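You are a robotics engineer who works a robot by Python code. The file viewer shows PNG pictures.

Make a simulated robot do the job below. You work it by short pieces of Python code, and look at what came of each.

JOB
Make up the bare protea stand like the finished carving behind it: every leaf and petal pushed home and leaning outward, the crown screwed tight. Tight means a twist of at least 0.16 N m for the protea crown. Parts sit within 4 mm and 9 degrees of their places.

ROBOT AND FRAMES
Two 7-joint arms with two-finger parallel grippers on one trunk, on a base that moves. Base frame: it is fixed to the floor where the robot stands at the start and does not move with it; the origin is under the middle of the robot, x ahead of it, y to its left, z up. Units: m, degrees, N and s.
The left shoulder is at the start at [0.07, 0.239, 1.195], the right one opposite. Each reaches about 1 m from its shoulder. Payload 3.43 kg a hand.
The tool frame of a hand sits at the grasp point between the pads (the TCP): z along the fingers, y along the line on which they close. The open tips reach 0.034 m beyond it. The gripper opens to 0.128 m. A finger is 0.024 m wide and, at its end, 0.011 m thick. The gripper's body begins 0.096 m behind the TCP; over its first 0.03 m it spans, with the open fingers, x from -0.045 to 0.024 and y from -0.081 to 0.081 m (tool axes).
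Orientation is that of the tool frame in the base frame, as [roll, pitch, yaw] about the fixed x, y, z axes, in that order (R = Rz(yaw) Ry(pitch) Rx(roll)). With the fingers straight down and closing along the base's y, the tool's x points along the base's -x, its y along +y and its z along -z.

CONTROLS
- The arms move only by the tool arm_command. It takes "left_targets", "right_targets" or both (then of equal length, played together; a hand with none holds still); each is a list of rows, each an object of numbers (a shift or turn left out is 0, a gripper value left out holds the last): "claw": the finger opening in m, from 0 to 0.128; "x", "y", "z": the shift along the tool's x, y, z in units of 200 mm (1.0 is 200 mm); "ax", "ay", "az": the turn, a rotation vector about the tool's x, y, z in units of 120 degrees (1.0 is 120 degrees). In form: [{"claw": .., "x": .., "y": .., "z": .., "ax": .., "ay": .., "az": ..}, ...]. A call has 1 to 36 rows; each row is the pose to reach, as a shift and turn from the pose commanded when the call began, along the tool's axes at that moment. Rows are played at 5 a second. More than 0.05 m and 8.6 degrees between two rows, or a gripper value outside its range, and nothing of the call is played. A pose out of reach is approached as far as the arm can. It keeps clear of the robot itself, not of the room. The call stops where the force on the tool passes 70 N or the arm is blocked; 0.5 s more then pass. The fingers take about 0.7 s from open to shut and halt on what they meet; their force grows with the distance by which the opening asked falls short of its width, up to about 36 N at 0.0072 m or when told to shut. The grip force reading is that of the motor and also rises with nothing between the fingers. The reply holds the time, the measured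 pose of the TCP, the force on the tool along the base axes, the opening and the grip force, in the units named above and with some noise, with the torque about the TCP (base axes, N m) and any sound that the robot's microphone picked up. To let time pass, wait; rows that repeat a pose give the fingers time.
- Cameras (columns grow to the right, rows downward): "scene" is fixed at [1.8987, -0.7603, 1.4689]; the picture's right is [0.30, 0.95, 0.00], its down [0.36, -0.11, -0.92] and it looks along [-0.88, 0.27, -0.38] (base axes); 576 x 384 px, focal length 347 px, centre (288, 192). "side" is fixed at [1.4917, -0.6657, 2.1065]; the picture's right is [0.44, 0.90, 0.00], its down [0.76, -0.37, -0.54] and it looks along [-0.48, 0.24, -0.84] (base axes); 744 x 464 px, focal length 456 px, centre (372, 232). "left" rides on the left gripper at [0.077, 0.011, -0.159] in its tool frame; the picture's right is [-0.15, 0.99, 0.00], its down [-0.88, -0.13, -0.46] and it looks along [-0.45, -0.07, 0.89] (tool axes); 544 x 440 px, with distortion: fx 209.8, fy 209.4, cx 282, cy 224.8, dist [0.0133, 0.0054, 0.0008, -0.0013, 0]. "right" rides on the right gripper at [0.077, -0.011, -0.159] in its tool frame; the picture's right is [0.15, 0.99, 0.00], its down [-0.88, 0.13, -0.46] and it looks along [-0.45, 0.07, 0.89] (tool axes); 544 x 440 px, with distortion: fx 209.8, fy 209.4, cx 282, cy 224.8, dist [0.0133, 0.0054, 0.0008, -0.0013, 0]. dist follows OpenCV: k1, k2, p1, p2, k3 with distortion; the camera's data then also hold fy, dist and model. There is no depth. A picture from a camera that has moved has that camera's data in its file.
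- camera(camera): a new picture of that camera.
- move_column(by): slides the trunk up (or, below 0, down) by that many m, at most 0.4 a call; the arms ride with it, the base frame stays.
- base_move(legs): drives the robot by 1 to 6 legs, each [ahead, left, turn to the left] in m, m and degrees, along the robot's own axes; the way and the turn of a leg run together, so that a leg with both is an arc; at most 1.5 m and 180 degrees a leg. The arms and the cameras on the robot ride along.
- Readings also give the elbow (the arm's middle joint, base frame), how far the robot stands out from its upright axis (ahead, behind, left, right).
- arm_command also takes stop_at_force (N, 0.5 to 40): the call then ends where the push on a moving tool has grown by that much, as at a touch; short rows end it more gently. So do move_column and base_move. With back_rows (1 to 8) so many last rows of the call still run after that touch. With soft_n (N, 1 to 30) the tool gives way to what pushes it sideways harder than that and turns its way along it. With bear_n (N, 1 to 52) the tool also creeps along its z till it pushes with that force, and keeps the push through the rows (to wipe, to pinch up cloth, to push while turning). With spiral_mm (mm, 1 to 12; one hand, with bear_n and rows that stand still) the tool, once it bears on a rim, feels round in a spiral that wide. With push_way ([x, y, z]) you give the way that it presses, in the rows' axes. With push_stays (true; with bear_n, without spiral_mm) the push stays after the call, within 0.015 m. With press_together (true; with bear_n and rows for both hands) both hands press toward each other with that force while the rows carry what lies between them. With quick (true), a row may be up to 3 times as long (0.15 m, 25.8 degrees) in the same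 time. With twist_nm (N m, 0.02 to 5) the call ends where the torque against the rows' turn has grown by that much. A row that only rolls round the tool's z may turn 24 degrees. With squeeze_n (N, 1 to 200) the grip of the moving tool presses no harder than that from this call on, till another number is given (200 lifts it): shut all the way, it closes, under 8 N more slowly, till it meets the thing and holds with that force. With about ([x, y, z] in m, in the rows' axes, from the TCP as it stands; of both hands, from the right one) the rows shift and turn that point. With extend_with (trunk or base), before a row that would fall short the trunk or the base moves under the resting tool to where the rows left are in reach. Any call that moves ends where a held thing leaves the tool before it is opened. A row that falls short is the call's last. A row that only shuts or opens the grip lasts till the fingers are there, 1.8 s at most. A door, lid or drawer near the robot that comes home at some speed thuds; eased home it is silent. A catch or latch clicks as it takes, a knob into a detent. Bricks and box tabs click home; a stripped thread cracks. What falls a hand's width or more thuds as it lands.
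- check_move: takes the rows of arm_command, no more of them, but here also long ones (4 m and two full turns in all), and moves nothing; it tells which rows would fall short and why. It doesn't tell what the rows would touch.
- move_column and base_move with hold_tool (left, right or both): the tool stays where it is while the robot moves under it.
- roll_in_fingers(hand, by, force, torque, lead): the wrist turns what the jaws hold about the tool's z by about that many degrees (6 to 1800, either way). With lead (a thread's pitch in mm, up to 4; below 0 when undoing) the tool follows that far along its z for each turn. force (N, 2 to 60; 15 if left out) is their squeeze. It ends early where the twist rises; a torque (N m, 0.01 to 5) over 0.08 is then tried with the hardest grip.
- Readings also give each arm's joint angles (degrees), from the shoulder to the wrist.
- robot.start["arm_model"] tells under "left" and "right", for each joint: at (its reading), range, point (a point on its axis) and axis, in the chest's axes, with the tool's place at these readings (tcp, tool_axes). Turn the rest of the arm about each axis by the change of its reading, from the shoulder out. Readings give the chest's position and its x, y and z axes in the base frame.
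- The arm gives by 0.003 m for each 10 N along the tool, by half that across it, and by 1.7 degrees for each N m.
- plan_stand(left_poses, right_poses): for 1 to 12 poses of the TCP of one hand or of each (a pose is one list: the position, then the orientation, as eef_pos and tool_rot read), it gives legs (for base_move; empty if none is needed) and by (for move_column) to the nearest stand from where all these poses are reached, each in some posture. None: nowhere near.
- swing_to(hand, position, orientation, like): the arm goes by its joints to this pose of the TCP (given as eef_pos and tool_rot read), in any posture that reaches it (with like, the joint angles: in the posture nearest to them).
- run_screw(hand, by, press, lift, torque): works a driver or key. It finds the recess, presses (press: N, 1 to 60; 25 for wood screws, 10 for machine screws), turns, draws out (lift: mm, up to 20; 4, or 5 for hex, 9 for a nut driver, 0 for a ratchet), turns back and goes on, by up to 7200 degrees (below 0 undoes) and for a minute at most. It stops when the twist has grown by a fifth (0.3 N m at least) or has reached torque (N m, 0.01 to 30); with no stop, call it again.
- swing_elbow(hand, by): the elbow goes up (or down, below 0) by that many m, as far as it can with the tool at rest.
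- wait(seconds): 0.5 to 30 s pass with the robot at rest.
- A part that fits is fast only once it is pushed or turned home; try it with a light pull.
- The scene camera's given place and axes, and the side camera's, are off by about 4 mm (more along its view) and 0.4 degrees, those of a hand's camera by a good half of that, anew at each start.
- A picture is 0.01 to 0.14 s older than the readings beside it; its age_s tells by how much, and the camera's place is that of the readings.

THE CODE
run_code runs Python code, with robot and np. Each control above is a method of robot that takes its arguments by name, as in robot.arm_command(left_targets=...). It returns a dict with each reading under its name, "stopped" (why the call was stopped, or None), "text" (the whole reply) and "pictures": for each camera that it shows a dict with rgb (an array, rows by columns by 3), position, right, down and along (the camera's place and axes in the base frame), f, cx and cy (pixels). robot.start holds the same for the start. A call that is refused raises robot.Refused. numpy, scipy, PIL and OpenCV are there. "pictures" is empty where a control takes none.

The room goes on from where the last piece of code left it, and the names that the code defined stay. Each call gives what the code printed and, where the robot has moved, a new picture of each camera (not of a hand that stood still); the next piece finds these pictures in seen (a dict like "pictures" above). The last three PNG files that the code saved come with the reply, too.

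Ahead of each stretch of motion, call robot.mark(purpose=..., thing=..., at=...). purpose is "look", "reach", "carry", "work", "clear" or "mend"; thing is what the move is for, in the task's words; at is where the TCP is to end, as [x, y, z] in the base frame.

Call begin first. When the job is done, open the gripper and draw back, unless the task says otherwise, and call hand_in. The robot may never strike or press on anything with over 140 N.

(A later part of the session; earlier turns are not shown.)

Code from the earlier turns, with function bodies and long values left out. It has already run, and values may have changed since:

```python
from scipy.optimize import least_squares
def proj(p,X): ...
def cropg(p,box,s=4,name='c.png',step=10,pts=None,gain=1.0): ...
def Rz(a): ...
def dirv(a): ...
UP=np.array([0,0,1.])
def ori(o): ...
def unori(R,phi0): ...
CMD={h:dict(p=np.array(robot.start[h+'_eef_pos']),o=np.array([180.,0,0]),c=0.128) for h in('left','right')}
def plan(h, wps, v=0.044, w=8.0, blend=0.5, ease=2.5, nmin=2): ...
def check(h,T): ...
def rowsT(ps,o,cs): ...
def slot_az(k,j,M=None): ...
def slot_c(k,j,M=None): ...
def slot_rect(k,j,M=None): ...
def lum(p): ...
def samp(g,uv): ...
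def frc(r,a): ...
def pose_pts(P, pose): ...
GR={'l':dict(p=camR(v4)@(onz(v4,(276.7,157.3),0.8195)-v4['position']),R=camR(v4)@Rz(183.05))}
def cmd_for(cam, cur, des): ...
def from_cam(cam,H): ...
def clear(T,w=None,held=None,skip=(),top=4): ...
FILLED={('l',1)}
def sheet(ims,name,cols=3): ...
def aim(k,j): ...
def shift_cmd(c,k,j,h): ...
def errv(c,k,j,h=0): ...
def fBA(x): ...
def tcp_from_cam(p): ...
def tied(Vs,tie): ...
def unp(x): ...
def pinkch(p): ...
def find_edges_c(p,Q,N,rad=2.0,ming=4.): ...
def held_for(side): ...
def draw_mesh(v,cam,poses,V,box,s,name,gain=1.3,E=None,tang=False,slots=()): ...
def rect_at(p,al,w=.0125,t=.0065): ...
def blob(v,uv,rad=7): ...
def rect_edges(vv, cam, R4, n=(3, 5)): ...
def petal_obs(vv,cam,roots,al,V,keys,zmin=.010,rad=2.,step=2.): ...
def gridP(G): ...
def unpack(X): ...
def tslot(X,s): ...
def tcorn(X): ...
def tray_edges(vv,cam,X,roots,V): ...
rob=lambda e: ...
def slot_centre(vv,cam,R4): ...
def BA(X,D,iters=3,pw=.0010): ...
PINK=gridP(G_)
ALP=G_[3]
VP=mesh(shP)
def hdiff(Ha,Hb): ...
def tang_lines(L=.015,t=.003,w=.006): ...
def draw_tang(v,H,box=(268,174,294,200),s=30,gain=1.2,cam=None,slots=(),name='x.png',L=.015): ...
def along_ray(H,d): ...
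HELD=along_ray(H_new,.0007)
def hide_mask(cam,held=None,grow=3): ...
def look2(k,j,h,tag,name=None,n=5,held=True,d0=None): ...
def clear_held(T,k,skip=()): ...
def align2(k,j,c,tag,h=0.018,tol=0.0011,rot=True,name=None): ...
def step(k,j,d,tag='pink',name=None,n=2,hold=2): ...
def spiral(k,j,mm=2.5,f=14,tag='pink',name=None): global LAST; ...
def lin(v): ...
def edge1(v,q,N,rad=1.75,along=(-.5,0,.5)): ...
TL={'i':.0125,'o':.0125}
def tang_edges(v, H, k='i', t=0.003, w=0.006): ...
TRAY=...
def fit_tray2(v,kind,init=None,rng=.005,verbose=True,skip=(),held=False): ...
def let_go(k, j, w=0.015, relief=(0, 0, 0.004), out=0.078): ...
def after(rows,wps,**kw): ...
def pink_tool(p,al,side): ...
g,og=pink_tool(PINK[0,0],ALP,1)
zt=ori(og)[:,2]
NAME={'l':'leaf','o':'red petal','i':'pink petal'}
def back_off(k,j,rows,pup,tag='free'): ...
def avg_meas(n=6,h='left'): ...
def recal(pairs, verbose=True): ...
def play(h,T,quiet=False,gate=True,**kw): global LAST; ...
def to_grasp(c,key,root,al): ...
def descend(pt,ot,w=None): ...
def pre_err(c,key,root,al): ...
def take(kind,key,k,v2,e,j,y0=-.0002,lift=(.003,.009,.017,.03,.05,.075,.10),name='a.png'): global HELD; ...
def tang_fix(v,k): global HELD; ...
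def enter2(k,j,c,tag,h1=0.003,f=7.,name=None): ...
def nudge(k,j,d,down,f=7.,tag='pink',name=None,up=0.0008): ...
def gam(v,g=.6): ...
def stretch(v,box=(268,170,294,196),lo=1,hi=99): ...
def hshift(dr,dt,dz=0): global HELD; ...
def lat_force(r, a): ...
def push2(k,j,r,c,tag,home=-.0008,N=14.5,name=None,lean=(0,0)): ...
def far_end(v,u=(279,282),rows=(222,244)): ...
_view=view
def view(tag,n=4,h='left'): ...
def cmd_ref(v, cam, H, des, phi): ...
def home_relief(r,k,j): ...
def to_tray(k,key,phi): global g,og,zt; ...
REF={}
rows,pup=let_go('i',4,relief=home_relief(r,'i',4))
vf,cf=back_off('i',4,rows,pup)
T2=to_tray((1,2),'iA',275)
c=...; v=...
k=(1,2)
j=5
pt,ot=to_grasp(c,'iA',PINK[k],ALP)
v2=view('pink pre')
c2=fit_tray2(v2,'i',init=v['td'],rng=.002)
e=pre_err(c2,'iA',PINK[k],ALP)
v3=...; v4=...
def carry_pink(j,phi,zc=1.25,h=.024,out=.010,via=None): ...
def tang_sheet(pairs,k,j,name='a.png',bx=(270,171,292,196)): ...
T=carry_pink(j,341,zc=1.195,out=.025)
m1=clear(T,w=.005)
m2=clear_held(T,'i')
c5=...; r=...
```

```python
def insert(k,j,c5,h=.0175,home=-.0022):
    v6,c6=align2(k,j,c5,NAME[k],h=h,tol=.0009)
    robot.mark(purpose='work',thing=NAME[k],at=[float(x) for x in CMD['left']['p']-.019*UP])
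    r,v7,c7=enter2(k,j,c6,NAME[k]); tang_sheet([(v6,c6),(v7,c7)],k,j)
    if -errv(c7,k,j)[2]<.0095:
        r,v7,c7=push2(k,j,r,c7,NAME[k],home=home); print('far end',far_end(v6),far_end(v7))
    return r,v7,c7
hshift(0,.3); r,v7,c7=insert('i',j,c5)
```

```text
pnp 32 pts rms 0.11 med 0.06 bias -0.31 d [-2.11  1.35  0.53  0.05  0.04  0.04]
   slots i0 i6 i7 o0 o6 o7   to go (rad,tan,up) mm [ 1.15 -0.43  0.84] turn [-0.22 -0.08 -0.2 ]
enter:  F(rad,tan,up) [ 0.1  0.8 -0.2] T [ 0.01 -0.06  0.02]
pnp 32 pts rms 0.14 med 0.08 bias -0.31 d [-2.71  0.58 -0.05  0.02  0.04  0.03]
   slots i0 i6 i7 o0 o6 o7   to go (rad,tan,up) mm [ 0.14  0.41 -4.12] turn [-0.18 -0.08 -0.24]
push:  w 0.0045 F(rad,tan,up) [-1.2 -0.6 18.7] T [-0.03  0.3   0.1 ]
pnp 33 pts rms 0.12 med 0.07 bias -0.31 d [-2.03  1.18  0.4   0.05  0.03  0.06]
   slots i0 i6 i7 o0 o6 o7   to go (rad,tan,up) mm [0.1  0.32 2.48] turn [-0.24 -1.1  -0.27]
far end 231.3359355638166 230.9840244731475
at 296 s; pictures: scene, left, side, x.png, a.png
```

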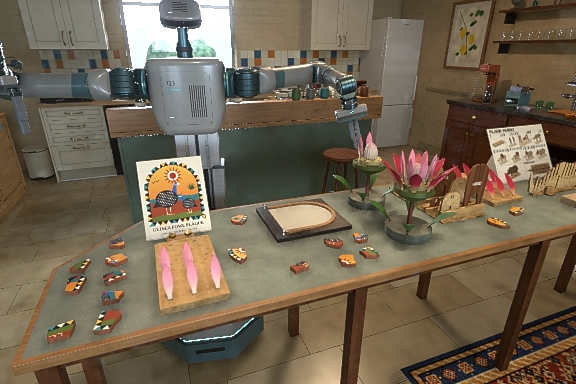

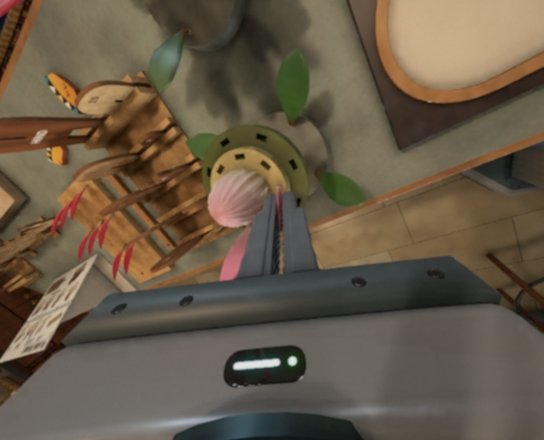

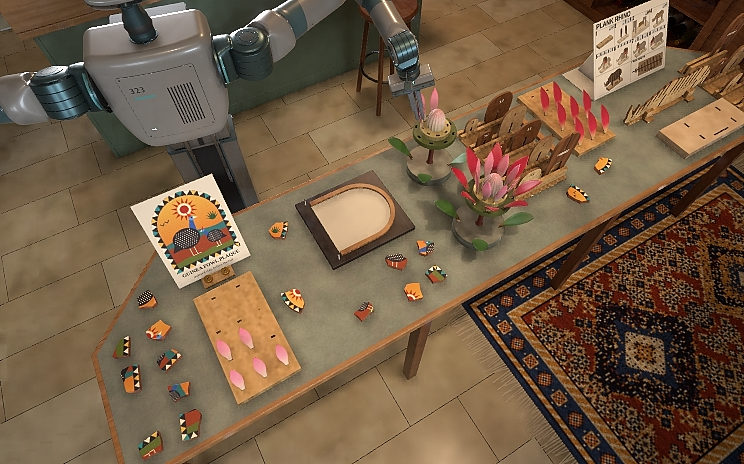

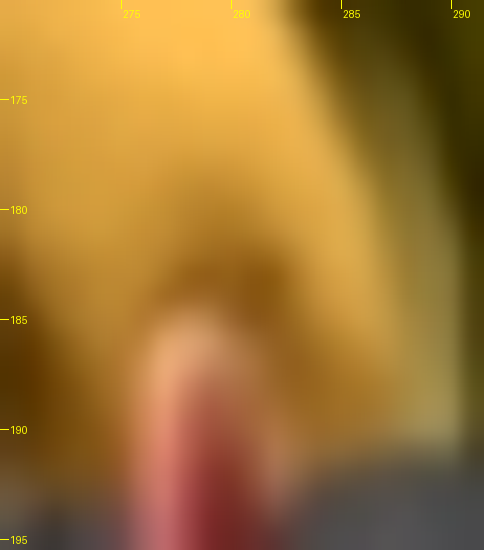

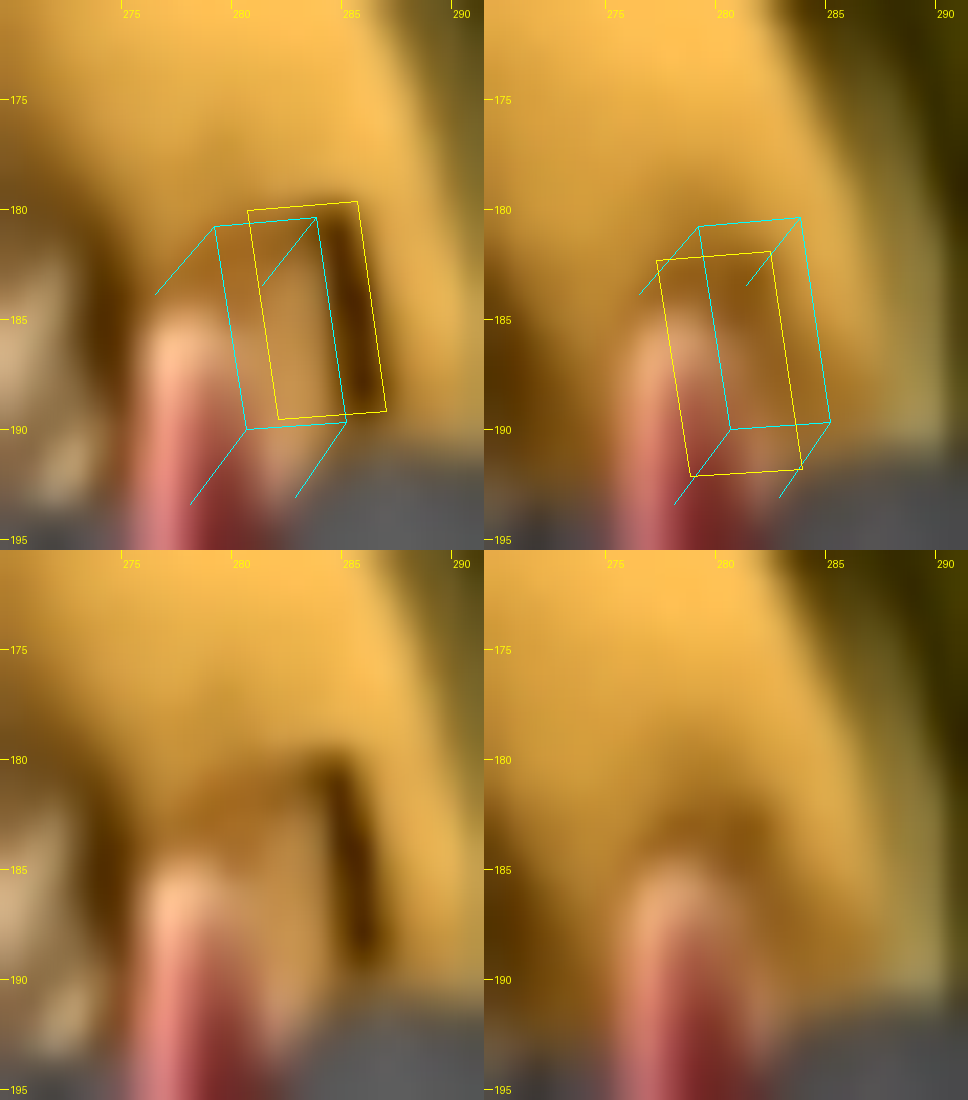

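```python
def next_pink(jdone,r,k,key,phi,j):
    rows,pup=let_go('i',jdone,relief=home_relief(r,'i',jdone)); vf,cf=back_off('i',jdone,rows,pup); REF['stand']=vf
    draw_mesh(vf,cf,[(slot_c(kk,jj)-.0012*UP,Rz(slot_az(kk,jj))) for kk,jj in FILLED if kk=='i'],VP,(180,110,340,290),4.5,'b.png',gain=1.4)
    T2=to_tray(k,key,phi)
    if clear(T2)<.011: raise RuntimeError('clearance')
    r=play('left',T2); v=view('pink hover'); c=fit_tray2(v,'i',init=REF['tray']['td']); e=pre_err(c,key,PINK[k],ALP)
    if np.abs(e[:2]).max()>.008: raise RuntimeError('landing')
    pt,ot=to_grasp(c,key,PINK[k],ALP); r=play('left',descend(pt,ot),quiet=True)
    v2=view('pink pre'); c2=fit_tray2(v2,'i',init=v['td'],rng=.002); e=pre_err(c2,key,PINK[k],ALP); REF['tray']=v2
    if np.abs(e).max()>.003: raise RuntimeError('pre')
    v3,v4=take('i',key,k,v2,e,j,y0=-.0004); tang_fix(v4,'i'); print([round(float(far_end(x)),2) for x in (v2,v3,v4)]); return v3,v4
j=6; v3,v4=next_pink(5,r,(1,1),'iA',275,j)
```

```text
F(rad,tan,up) [0.6 0.4 0.5] T [ 0.   -0.04 -0.03]
pnp 24 pts rms 0.11 med 0.06 bias -0.31 d [-3.18  0.37 -0.26  0.01  0.05  0.02]
   slots i0 i6 i7 o0 o6 o7 
clearance mm [('pink(1, 1)/finger', 11), ('i5/finger', 29), ('pink(1, 0)/finger', 53), ('i4/finger', 54)]
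t 303.8 stop: None | p [0.9237, -0.7915, 0.9746] o [275.26  -0.5  -13.7 ] F [0.0, 0.0, 0.4] T [0.03, -0.02, -0.01] w 0.018 g 0.1 
   q [72.0, 15.6, -85.0, 95.0, -121.0, 91.2, 1.1] elbow [0.8097, -0.4587, 1.21]
    ["left joints allow a turn about the tool's z of: [180.0, -190.0]"]
tray [(149, 0.42), (8, 0.64), (68, 0.28)] d [-0.02 -0.14  1.37  0.39  0.03  0.02]
tcp to go (tool) mm [ 3.15 -1.44 72.02] turn [-0.1   0.25 -0.37]
tray [(205, 0.54), (8, 0.74), (43, 0.34)] d [-1.76 -0.54 -0.62  0.55 -0.02  0.04]
tcp to go (tool) mm [-2.91  0.18 -1.86] turn [ 0.16 -0.04 -0.02]
shut w 0.0047 g 36.1 F(rad,tan,up) [0.8 1.6 1. ] T [ 0.2  -0.12 -0.01]
tray [(174, 0.54), (8, 0.91), (43, 0.29)] d [-1.15 -0.4  -1.62  0.47  0.07 -0.04]
tcp to go (tool) mm [-0.95 -0.3  -1.88] turn [-0.21  0.24 -0.  ]
  dH (rad,tan,up) mm [-0.18 -1.25  1.98] deg [-0.21  0.24 -0.  ]
lifted w 0.0046 None F(rad,tan,up) [ 0.3  0.6 -0.1] T [-0.01  0.03  0.01]
   near [0.28 0.33 0.37] 0.34 [0.   0.79]
   outer [-0.18 -0.2  -0.17 -0.1  -0.2 ] 0.34 [ 0.78 -0.  ]
   slant [-0.1  -0.12 -0.12] 0.33 [-0.57  0.61]
tang fix mm [-0.01  0.28] res [ 0.03 -0.02 -0.09]
[237.07, 236.81, 236.87]
at 308 s; pictures: scene, left, side, b.png, x.png, a.png
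```

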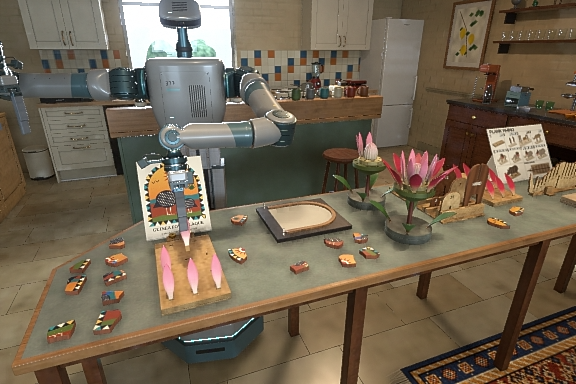

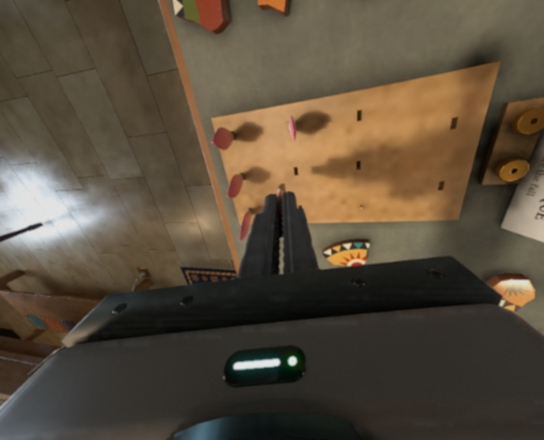

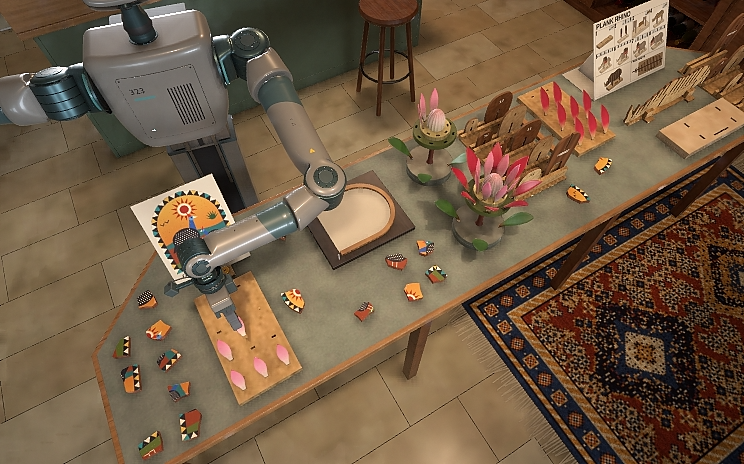

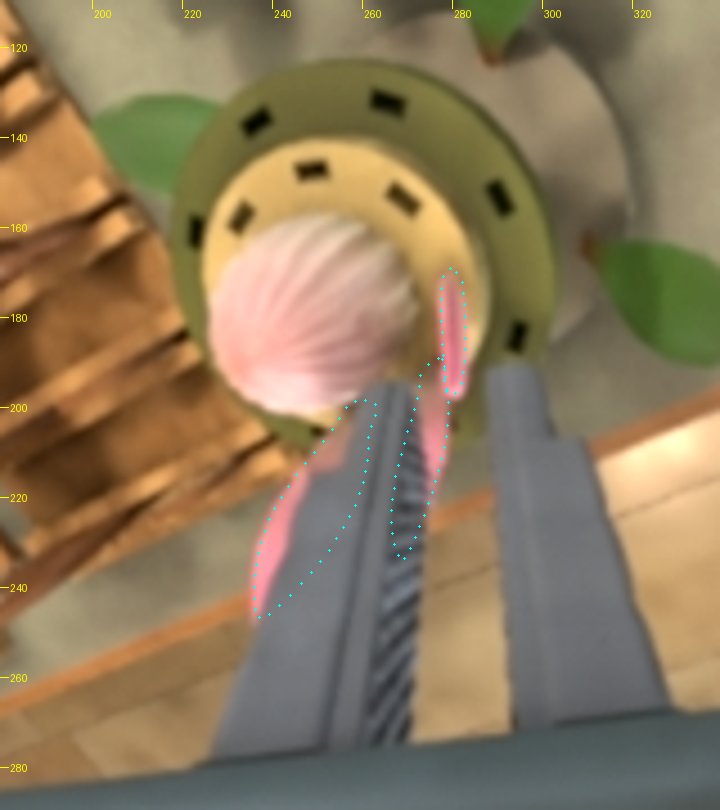

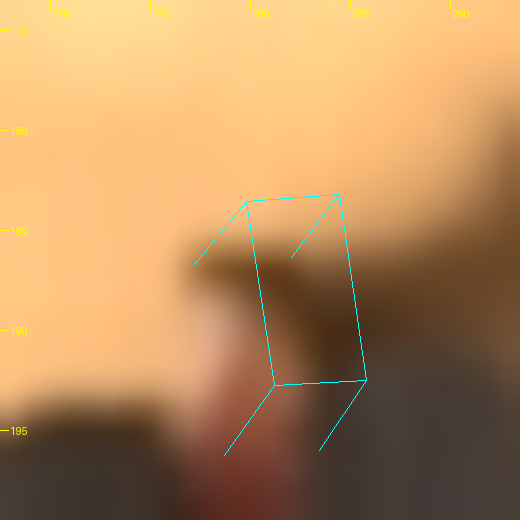

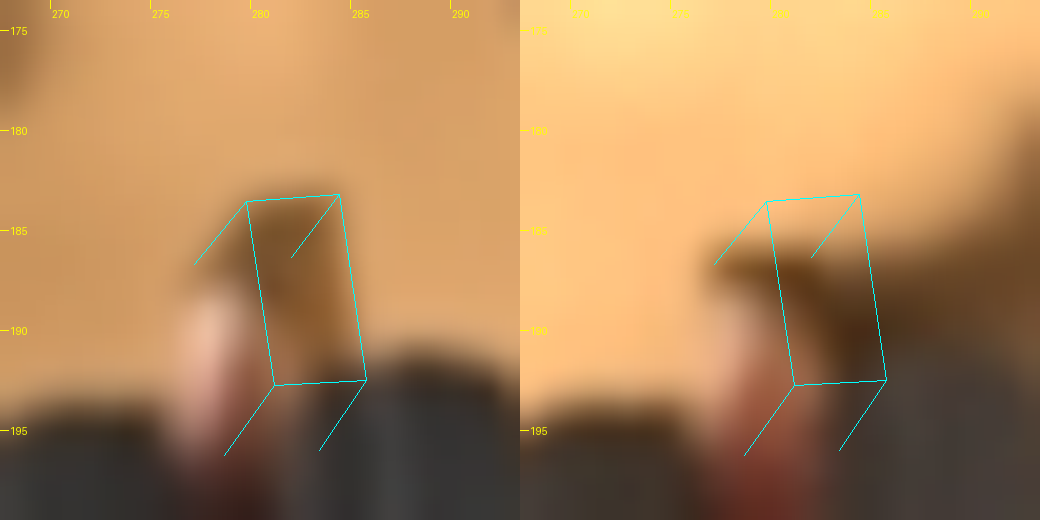

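```python
def over(j,phi,**kw):
    T=carry_pink(j,phi,**kw); m1=clear(T,w=.005); m2=clear_held(T,'i')
    if not(m1>.008 and m2>.004): raise RuntimeError('clearance')
    r=play('left',T); v5,c5=look2('i',j,.024,'pink over'); print('far end',far_end(v4),far_end(v5)); tang_sheet([(v5,c5)],'i',j); return v5,c5
v5,c5=over(j,386,zc=1.195,out=.025)
```

```text
clearance mm [('i5/finger', 23), ('crown/finger', 25), ('i4/finger', 57), ('stand/finger', 69)]
part clearance mm [('crown', 11), ('stand', 11), ('i5', 22)]
t 314.4 stop: None | p [0.6215, -0.0421, 1.1219] o [386.    0.  -13.5] F [0.4, -0.8, 0.3] T [0.02, 0.0, 0.03] w 0.0046 g 36.0 
   q [65.2, 116.7, -73.6, 116.8, -94.1, 87.7, 36.0] elbow [0.3106, -0.0722, 1.4065]
    ["left joints allow a turn about the tool's z of: [200.0, -130.0]"]
pnp 32 pts rms 0.13 med 0.08 bias -0.26 d [-2.93 -1.44 -1.73 -0.05  0.03  0.03]
   slots i0 i1 i7 o0 o1 o7   to go (rad,tan,up) mm [-1.04  1.56  0.44] turn [0.25 0.02 0.09]
far end 236.867992398534 241.76851851851853
at 314 s; pictures: scene, left, side, x.png, a.png
```

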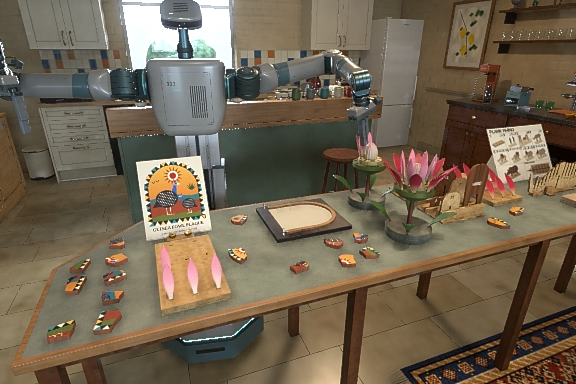

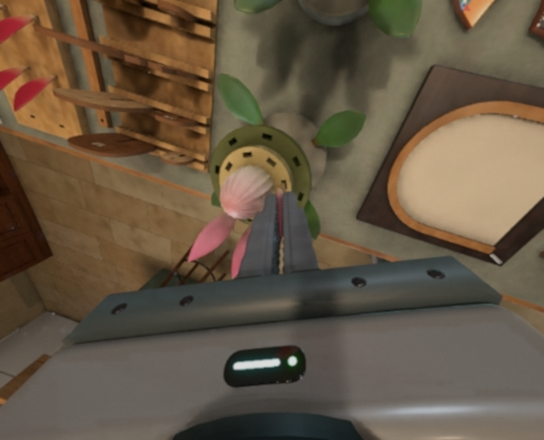

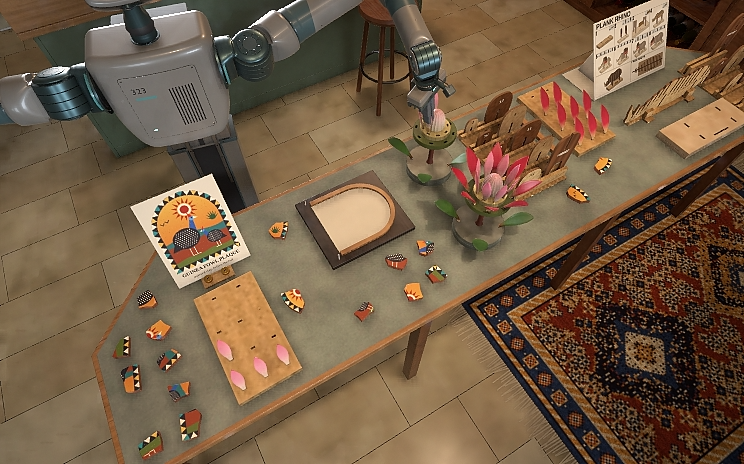

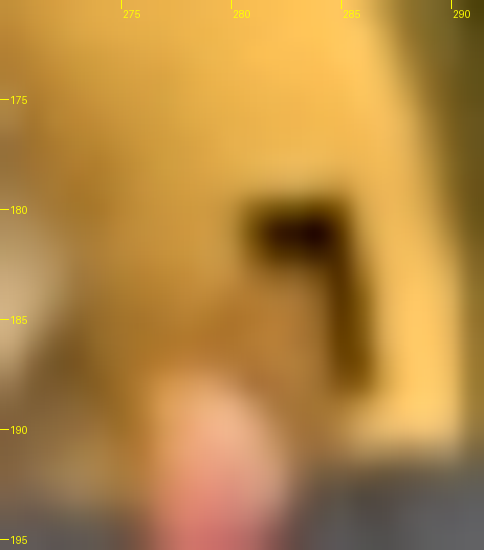

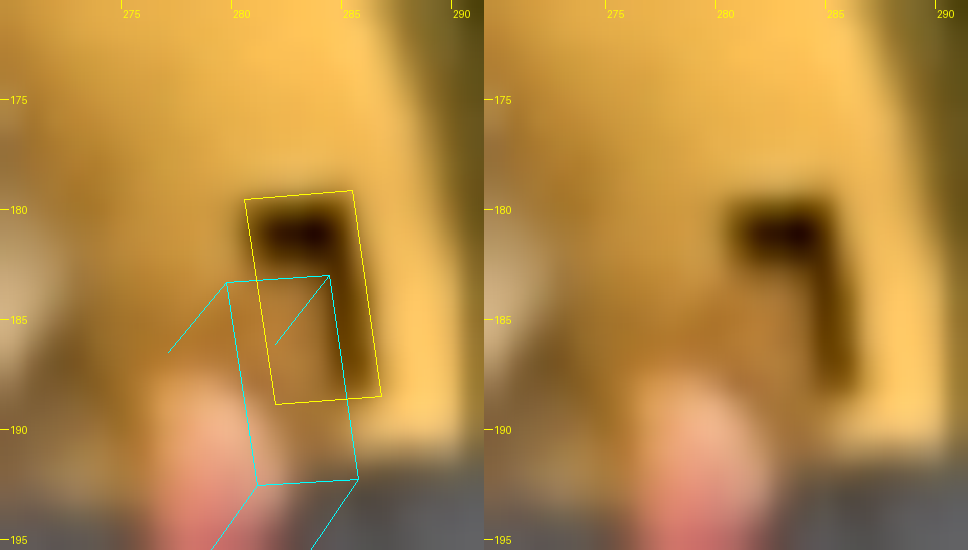

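```python
from scipy.special import erf
def stripe(v,c,k,j,verbose=True):
    # width of the dark strip of slot seen beyond the tang's near and outer edges -> tang edge offsets (px, outward)
    L=TL[k]; P,R=from_cam(c,HELD); s=np.sign((R.T@(c['position']-P))[1]); t,w=.003,.006; S4=slot_rect(k,j); a=slot_az(k,j); sc0=slot_c(k,j); out={}
    m=proj(c,P+R@[0,0,-L/2])[0]; g_=lum(v); Qs=proj(c,S4)
    for nm,a_,b_,sa,sb in (('near',[-t,s*w,-L],[t,s*w,-L],[-.00325,s*.00625,0],[.00325,s*.00625,0]),('outer',[t,s*w,-L],[t,-s*w,-L],[.00325,s*.00625,0],[.00325,-s*.00625,0])):
        Q=proj(c,pose_pts(np.array([a_,b_]),(P,R))); Z=proj(c,sc0+np.array([sa,sb])@Rz(a).T); d=Q[1]-Q[0]; ln=np.linalg.norm(d); d/=ln; N=np.array([d[1],-d[0]]); N*=np.sign(N@(Q.mean(0)-m))
        z0,z1=sorted((Z-Q[0])@d); lo,hi=max(0,z0)+1.3,min(ln,z1)-1.3; gap=(Z.mean(0)-Q.mean(0))@N
        if hi<lo-.6 or gap<.9: continue
        xs=np.linspace(lo,hi,5); ds=np.arange(-2.2,gap+2.6,.25); pr=np.mean([samp(g_,Q[0]+x*d+ds[:,None]*N) for x in xs],0)
        st=lambda x,sg:.5+.5*erf(x/(sg*1.414))
        def mod(x): return x[2]+(x[3]-x[2])*st(ds-x[0],x[5])+(x[4]-x[3])*st(ds-x[1],x[5])
        o_=least_squares(lambda x:np.r_[(mod(x)-pr)/(.01*pr.max()),(x[1]-(gap-.25))/.15,(x[5]-.8)/.1,(x[3]/x[4]-.33)/.12],[0,gap,pr[0],.35*pr[-1],pr[-1],.8]); x=o_.x; out[nm]=x[0]
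        if verbose: print('  stripe',nm,'gap',gap.round(2),'tang edge',x[0].round(2),'slot edge',(x[1]-gap).round(2),'levels',(x[2:5]/x[4]).round(2),'blur',x[5].round(2),'rms',np.sqrt(np.mean(o_.fun**2)).round(2))
    return out
stripe(v5,c5,'i',j)
```

```text
stripe near gap 3.77 tang edge 0.63 slot edge -0.37 levels [0.76 0.33 1.  ] blur 0.85 rms 0.72
  stripe outer gap 1.59 tang edge -0.22 slot edge -0.15 levels [0.73 0.34 1.  ] blur 0.89 rms 0.49
at 314 s; pictures: none, as the robot has not moved
```

```python
SREF={'near':.08,'outer':-.12}
def stripe_fix(v,c,k,j):
    s=stripe(v,c,k,j); P,R=from_cam(c,HELD); sg=np.sign((R.T@(c['position']-P))[1])
    dr=(s['outer']-SREF['outer'])/.77 if 'outer' in s else 0; dt=sg*(s['near']-SREF['near'])/.79 if 'near' in s else 0; hshift(dr,dt); print('stripe fix',round(dr,2),round(dt,2)); return s
def push2(k,j,r,c,tag,home=-.0008,N=13,name=None,lean=(0,0)):
    a=slot_az(k,j); fl,fz=lat_force(r,a); h0=-errv(c,k,j)[2]; tot=h0-home+.0005*(N-max(fz,0)); n=int(np.ceil(tot/.003)); p=CMD['left']['p']; o=CMD['left']['o']; L=Rz(a)@np.r_[np.clip(fl*.0004,-.002,.002),0]; L2=Rz(a)@np.r_[lean,0]
    ps=[p+L*min(1,(i+1)/2)+L2*(i+1)/n-tot*(i+1)/n*UP for i in range(n)]; ps+=[ps[-1]]*1
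    r=play('left',rowsT(ps,o,[0]*len(ps)),stop_at_force=24,quiet=True,gate=False); print('push:',(r['stopped'] or '')[:18],'w',r['left_grip_width'],end=' '); frc(r,a)
    ex=[l for l in r['text'].split('\n') if not l.startswith(('time','left','right','trunk','robot x','stands','chest','stopped'))]
    if ex: print(ex)
    v,c=look2(k,j,0,tag,name=name); return r,v,c
def align2(k,j,c,tag,h=0.018,tol=0.0011,rot=True,name=None,gain=.8):
    for it in range(3):
        if it==0 and rot:
            pt,ot=cmd_for(c,from_cam(c,HELD),(aim(k,j)+h*UP,Rz(slot_az(k,j))))
            if np.abs(ot-CMD['left']['o']).max()<.6: pt,ot=shift_cmd(c,k,j,h),CMD['left']['o']
            pt=pt-(1-gain)*Rz(slot_az(k,j))@np.r_[errv(c,k,j)[:2],0]
        else: pt,ot=shift_cmd(c,k,j,h-.0007*it),CMD['left']['o']
        p0=CMD['left']['p']; n=max(2,int(np.ceil(abs(p0[2]-pt[2])/.007)))
        T=np.array([np.r_[pt[:2],p0[2]+(pt[2]-p0[2])*(i+1)/n,ot,0] for i in range(n)])
        r=play('left',T,quiet=True,gate=False); v,c=look2(k,j,h,tag,name=name)
        if np.linalg.norm(errv(c,k,j)[:2])<tol*(1.4+.4*it): break
    return v,c
stripe_fix(v5,c5,'i',j); r,v7,c7=insert('i',j,c5)
```

```text
stripe near gap 3.77 tang edge 0.63 slot edge -0.37 levels [0.76 0.33 1.  ] blur 0.85 rms 0.72
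  stripe outer gap 1.59 tang edge -0.22 slot edge -0.15 levels [0.73 0.34 1.  ] blur 0.89 rms 0.49
stripe fix -0.13 0.7
pnp 32 pts rms 0.13 med 0.07 bias -0.28 d [-2.01 -0.3  -0.29 -0.02  0.03  0.01]
   slots i0 i1 i7 o0 o1 o7   to go (rad,tan,up) mm [-0.93 -1.03 -0.14] turn [ 0.18 -0.01  0.05]
pnp 32 pts rms 0.2 med 0.07 bias -0.28 d [-2.49 -0.88 -0.17 -0.03  0.03  0.01]
   slots i0 i1 i7 o0 o1 o7   to go (rad,tan,up) mm [-0.19  0.96 -0.36] turn [0.16 0.04 0.06]
enter:  F(rad,tan,up) [-1.   1.5  0.7] T [0.03 0.1  0.  ]
pnp 32 pts rms 0.11 med 0.08 bias -0.29 d [-1.26 -0.9  -0.1  -0.02  0.03  0.03]
   slots i0 i1 i7 o0 o1 o7   to go (rad,tan,up) mm [ 0.28 -0.31 -3.47] turn [ 0.18 -0.2   0.08]
push:  w 0.0046 F(rad,tan,up) [-0.9  0.4 15.7] T [-0.08  0.23  0.03]
pnp 34 pts rms 0.13 med 0.08 bias -0.3 d [-2.66 -2.11 -0.46 -0.03  0.04  0.04]
   slots i0 i1 i7 o0 o1 o7   to go (rad,tan,up) mm [ 0.39 -0.28  2.75] turn [ 0.05 -0.62  0.05]
far end 241.82890070921985 237.21778411792678
at 319 s; pictures: scene, left, side, x.png, a.png
```

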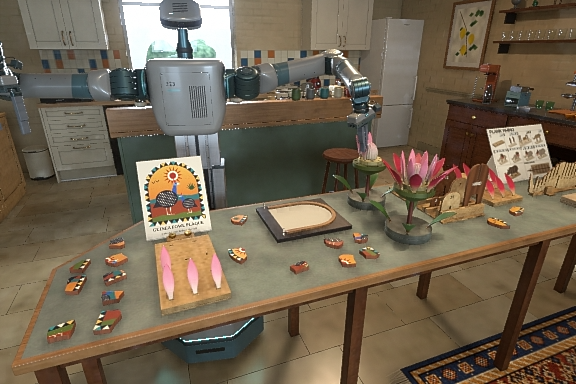

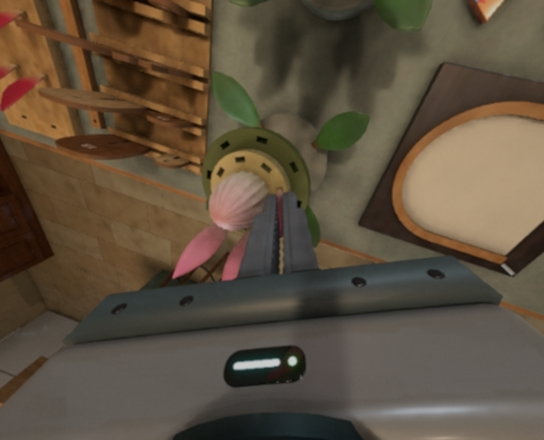

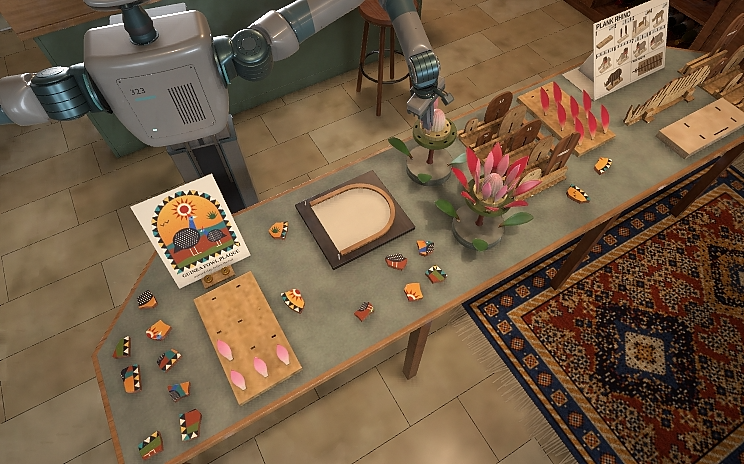

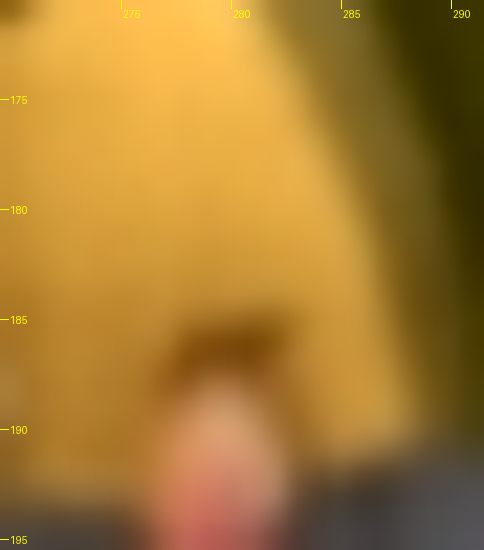

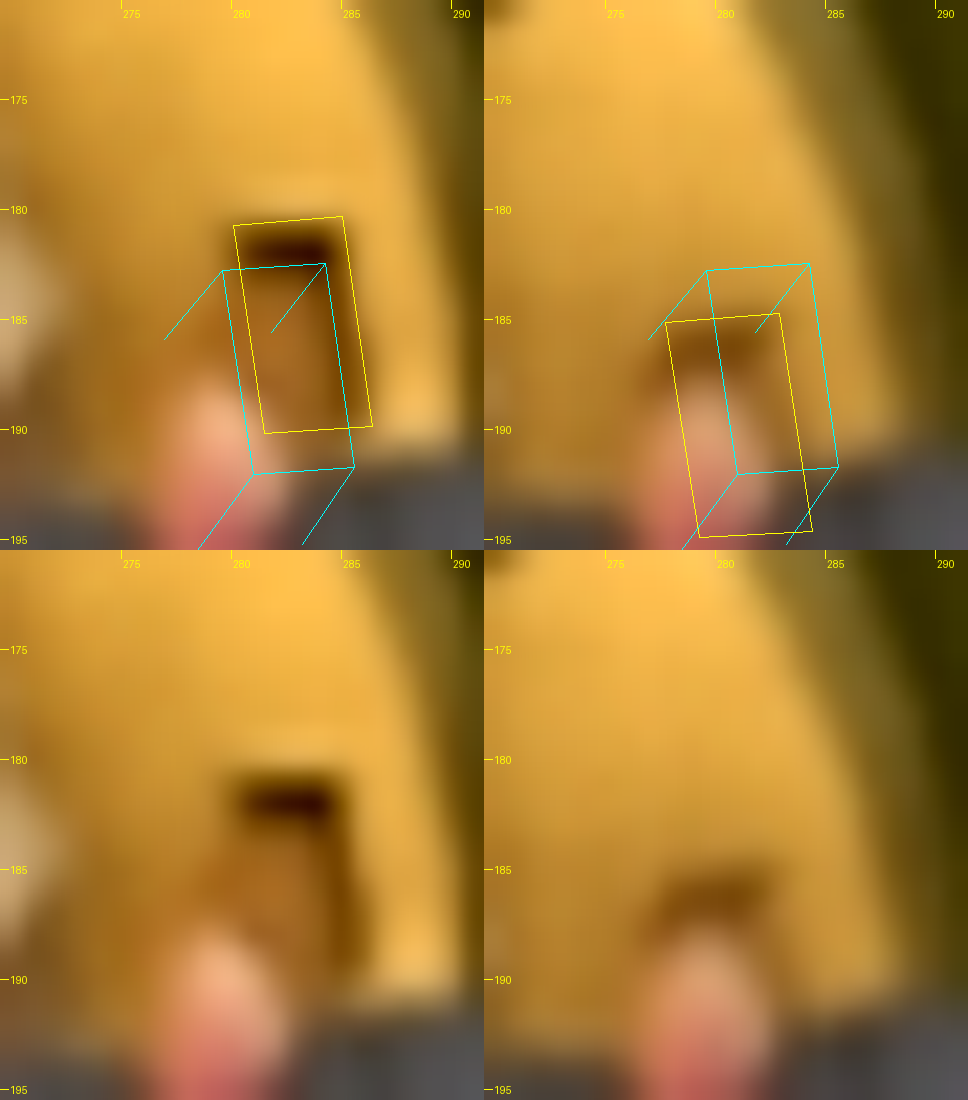

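```python
def to_grasp(c,key,root,al,gain=1.):
    pt,ot=cmd_for(c,from_cam(c,GR[key]),(root,Rz(al)))
    if gain<1: pt=g+gain*(pt-g); ot=og+gain*(ot-og)
    return pt,ot
def next_pink(jdone,r,k,key,phi,j):
    rows,pup=let_go('i',jdone,relief=home_relief(r,'i',jdone)); vf,cf=back_off('i',jdone,rows,pup); REF['stand']=vf
    draw_mesh(vf,cf,[(slot_c(kk,jj)-.0012*UP,Rz(slot_az(kk,jj))) for kk,jj in FILLED if kk=='i'],VP,(160,110,340,290),4.5,'b.png',gain=1.4)
    return fetch_pink(k,key,phi,j)
def fetch_pink(k,key,phi,j,T2=None):
    if T2 is None: T2=to_tray(k,key,phi)
    if clear(T2)<.0095: raise RuntimeError('clearance')
    r=play('left',T2); v=view('pink hover'); c=fit_tray2(v,'i',init=REF['tray']['td']); e=pre_err(c,key,PINK[k],ALP)
    if np.abs(e[:2]).max()>.008: raise RuntimeError('landing')
    pt,ot=to_grasp(c,key,PINK[k],ALP,gain=.6); r=play('left',descend(pt,ot),quiet=True)
    v2=view('pink pre'); c2=fit_tray2(v2,'i',init=v['td'],rng=.002); e=pre_err(c2,key,PINK[k],ALP); REF['tray']=v2
    if np.abs(e).max()>.0035: raise RuntimeError('pre')
    v3,v4=take('i',key,k,v2,e,j,y0=-.0004); tang_fix(v4,'i'); print([round(float(far_end(x)),2) for x in (v2,v3,v4)]); return v3,v4
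j=7; v3,v4=next_pink(6,r,(1,0),'iA',275,j)
```

```text
F(rad,tan,up) [0.4 0.1 0.3] T [-0.02 -0.02 -0.04]
pnp 24 pts rms 0.14 med 0.11 bias -0.27 d [-2.71 -1.82 -0.18 -0.04  0.04  0.03]
   slots i0 i1 i7 o0 o1 o7 
clearance mm [('pink(1, 0)/finger', 12), ('i6/finger', 28), ('i5/finger', 51), ('crown/finger', 79)]
t 327.0 stop: None | p [0.9317, -0.8601, 0.972] o [274.76  -0.51 -14.  ] F [0.1, 1.0, 0.3] T [-0.03, 0.0, 0.02] w 0.0178 g 0.1 
   q [74.0, 6.4, -87.5, 84.3, -120.0, 88.6, 0.5] elbow [0.8118, -0.5274, 1.2162]
    ["left joints allow a turn about the tool's z of: [180.0, -200.0]"]
tray [(79, 0.35), (8, 0.95), (29, 0.23)] d [-2.22 -0.88 -0.51  0.4   0.07 -0.29]
tcp to go (tool) mm [-1.46 -0.36 69.34] turn [-0.13 -0.08  0.34]
tray [(120, 0.42), (6, 0.91), (17, 0.28)] d [-1.71 -1.5  -0.15  0.45  0.04 -0.28]
tcp to go (tool) mm [ 0.58 -1.1   1.9 ] turn [ 0.12 -0.07  0.4 ]
shut w 0.0046 g 36.3 F(rad,tan,up) [ 1.6 -0.8  0.6] T [-0.   -0.17  0.02]
tray [(85, 0.33), (6, 0.65), (16, 0.23)] d [-2.33 -1.45 -0.57  0.46  0.04 -0.29]
tcp to go (tool) mm [-0.09 -0.48  1.66] turn [0.14 0.26 0.32]
  dH (rad,tan,up) mm [-1.24 -0.01 -1.4 ] deg [0.14 0.26 0.32]
lifted w 0.0046 None F(rad,tan,up) [ 0.8 -0.1 -0.1] T [-0.03  0.    0.05]
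   near [0.36 0.37 0.35] 0.39 [0.   0.79]
   outer [-0.07 -0.09 -0.12 -0.11 -0.17] 0.35 [ 0.77 -0.  ]
   slant [0.05 0.02 0.03] 0.4 [-0.56  0.61]
tang fix mm [0.04 0.36] res [-0.01  0.01  0.03]
[231.06, 232.23, 232.23]
at 332 s; pictures: scene, left, side, b.png, x.png, a.png
```

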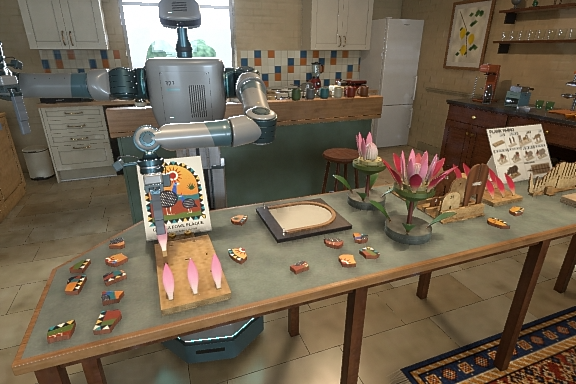

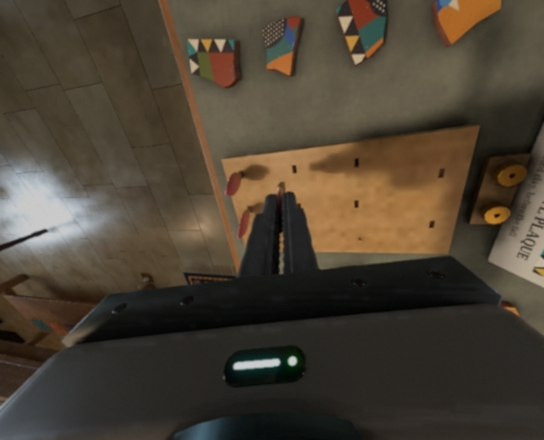

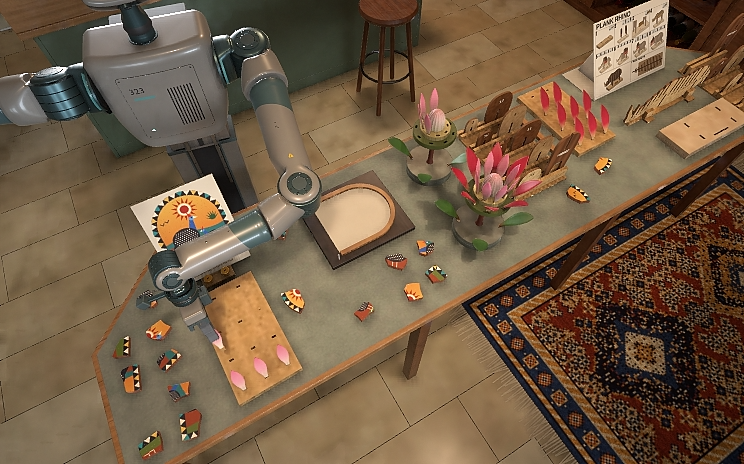

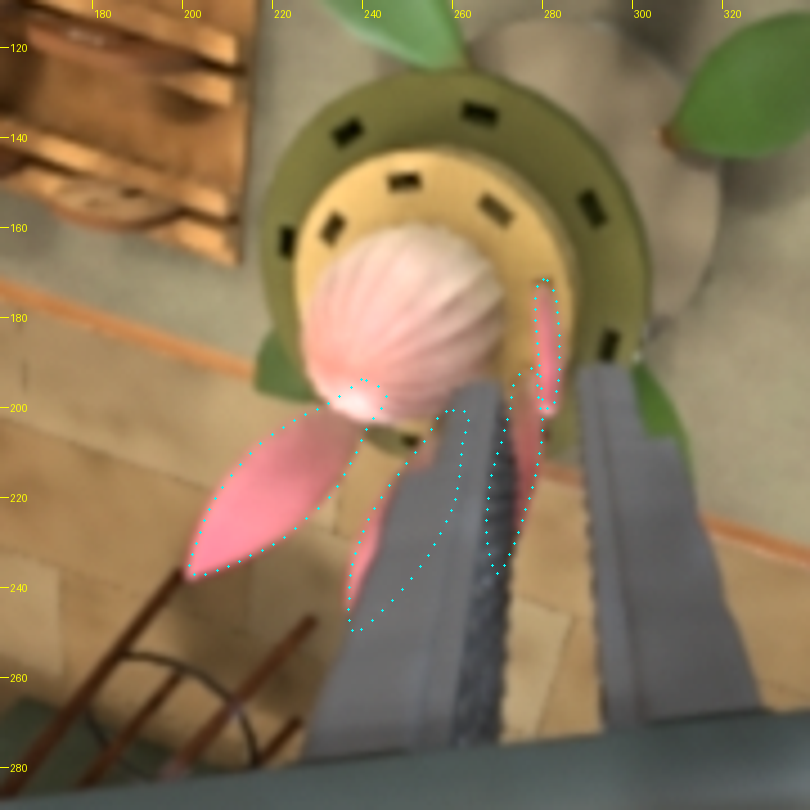

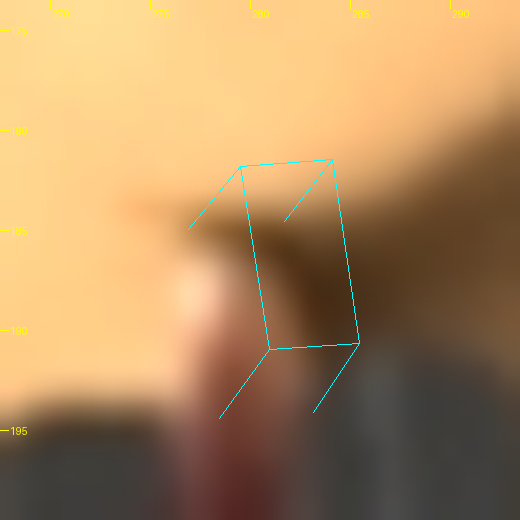

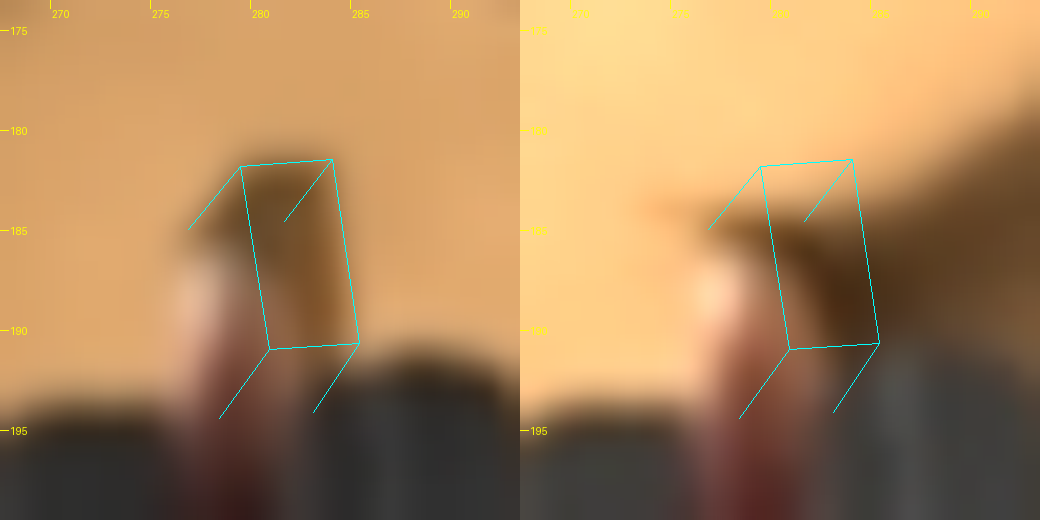

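```python
v5,c5=over(j,431,zc=1.215,out=.02); stripe(v5,c5,'i',j)
```

```text
clearance mm [('i6/finger', 23), ('crown/finger', 28), ('i5/finger', 58), ('stand/finger', 72)]
part clearance mm [('stand', 10), ('crown', 12), ('i6', 22)]
Traceback (most recent call last):
  File "code139", line 1, in <module>
    v5,c5=over(j,431,zc=1.215,out=.02); stripe(v5,c5,'i',j)
          ~~~~^^^^^^^^^^^^^^^^^^^^^^^^
  File "code135", line 4, in over
    r=play('left',T); v5,c5=look2('i',j,.024,'pink over'); print('far end',far_end(v4),far_end(v5)); tang_sheet([(v5,c5)],'i',j); return v5,c5
  File "code118", line 8, in play
    if 'every row is in reach' not in t: raise RuntimeError(t)
                                         ^^^^^^^^^^^^^^^^^^^^^
RuntimeError: left hand would fall short: row 20, 21, 22, 23, 24, 25, 26, 27, 28 (row 20: joint 6 at its end (1 is at the shoulder); short by 0.033 m and 7.0 degrees; another posture of the arm reaches the last pose; with extend_with the robot looks for a place from which the rows are in reach)
at 332 s; pictures: scene, side
```

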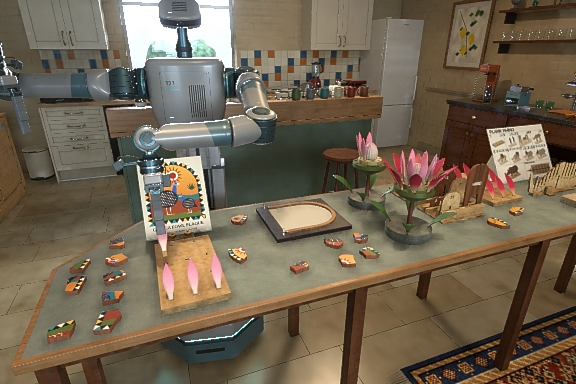

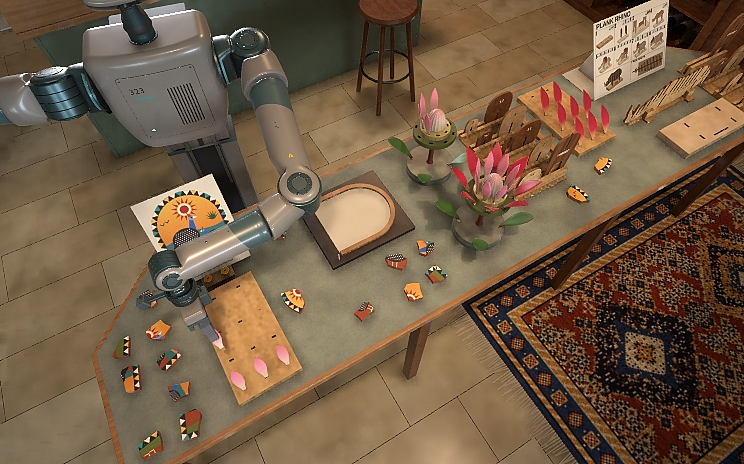

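```python
print([(jt['range']) for jt in robot.start['arm_model']['left']['joints']] if 'joints' in robot.start['arm_model']['left'] else robot.start['arm_model']['left'])
for zc,via,out in ((1.17,[.76,-.26,1.14],.025),(1.16,[.80,-.26,1.12],.03),(1.19,[.80,-.26,1.15],.025),(1.17,[.72,-.22,1.12],.025)):
    T=carry_pink(j,431,zc=zc,via=via,out=out); print(zc,via,len(T),check('left',T)[:200]); clear_held(T,'i')
```

```text
{'at': [123.58, 34.53, -92.78, 101.44, -59.57, 100.14, -111.0], 'range': [[-66.0, 170.0], [-23.0, 147.0], [-147.0, 147.0], [2.0, 144.0], [-164.0, 164.0], [-115.0, 115.0], [-172.0, 172.0]], 'point': [[0.0655, 0.1635, 0.0006], [0.0655, 0.2397, 0.0006], [0.1535, 0.3126, 0.0594], [0.375, 0.4557, 0.2058], [0.438, 0.3696, 0.2415], [0.5186, 0.1593, 0.2823], [0.5189, 0.1592, 0.2273]], 'axis': [[0.0, -1.0, 0.0002], [-0.5563, 0.0002, 0.831], [-0.6846, -0.567, -0.4582], [0.5328, 0.0398, -0.8453], [-0.3519, 0.9188, -0.1785], [0.9334, 0.3587, 0.0061], [-0.0066, 0.0002, 1.0]], 'slides': [False, False, False, False, False, False, False], 'tcp': [0.5201, 0.1592, 0.0463], 'tool_axes': [[-1.0, -0.0004, -0.0066], [-0.0004, 1.0, -0.0002], [0.0066, -0.0002, -1.0]]}
1.17 [0.76, -0.26, 1.14] 28 every row is in reach
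part clearance mm [('stand', 10), ('crown', 12), ('i6', 22)]
1.16 [0.8, -0.26, 1.12] 28 every row is in reach
part clearance mm [('stand', 10), ('crown', 12), ('i6', 22)]
1.19 [0.8, -0.26, 1.15] 28 every row is in reach
part clearance mm [('stand', 10), ('crown', 12), ('i6', 22)]
1.17 [0.72, -0.22, 1.12] 28 every row is in reach
part clearance mm [('stand', 10), ('crown', 12), ('i6', 22)]
at 332 s; pictures: scene, side
```

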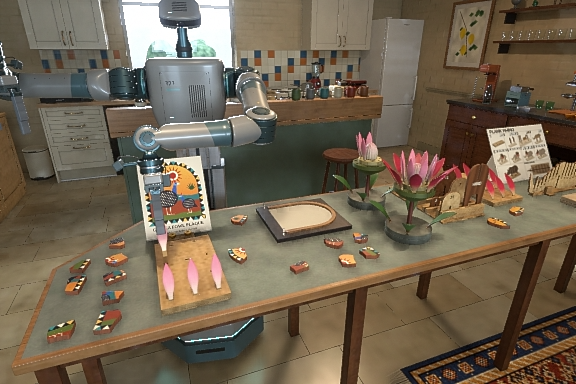

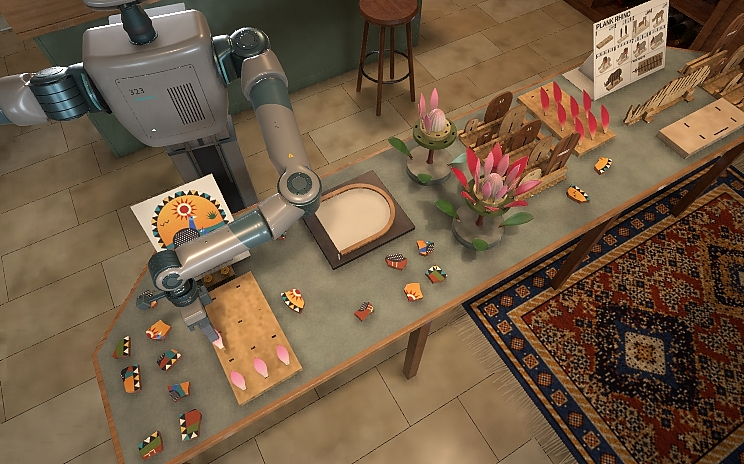

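```python
v5,c5=over(j,431,zc=1.168,via=[.76,-.26,1.14],out=.025); stripe(v5,c5,'i',j)
```

```text
clearance mm [('i6/finger', 23), ('crown/finger', 28), ('i5/finger', 58), ('stand/finger', 72)]
part clearance mm [('stand', 10), ('crown', 12), ('i6', 22)]
t 338.4 stop: None | p [0.6543, -0.0077, 1.1256] o [430.7   0.  -13.7] F [0.1, 1.3, 0.5] T [-0.01, 0.03, -0.01] w 0.0046 g 35.7 
   q [71.9, 107.3, -75.1, 98.9, -89.7, 99.6, 70.4] elbow [0.3674, -0.0606, 1.3735]
    ["left joints allow a turn about the tool's z of: [240.0, -100.0]"]
pnp 32 pts rms 0.09 med 0.05 bias -0.25 d [-0.98 -2.2  -0.25 -0.05  0.02 -0.  ]
   slots i0 i1 i2 o0 o1 o2   to go (rad,tan,up) mm [-2.95  3.55  0.48] turn [-0.04  0.01  0.01]
far end 232.225565058033 232.2761312938177
  stripe near gap 5.13 tang edge -0.28 slot edge -0.28 levels [0.63 0.43 1.  ] blur 0.91 rms 0.67
at 338 s; pictures: scene, left, side, x.png, a.png
```

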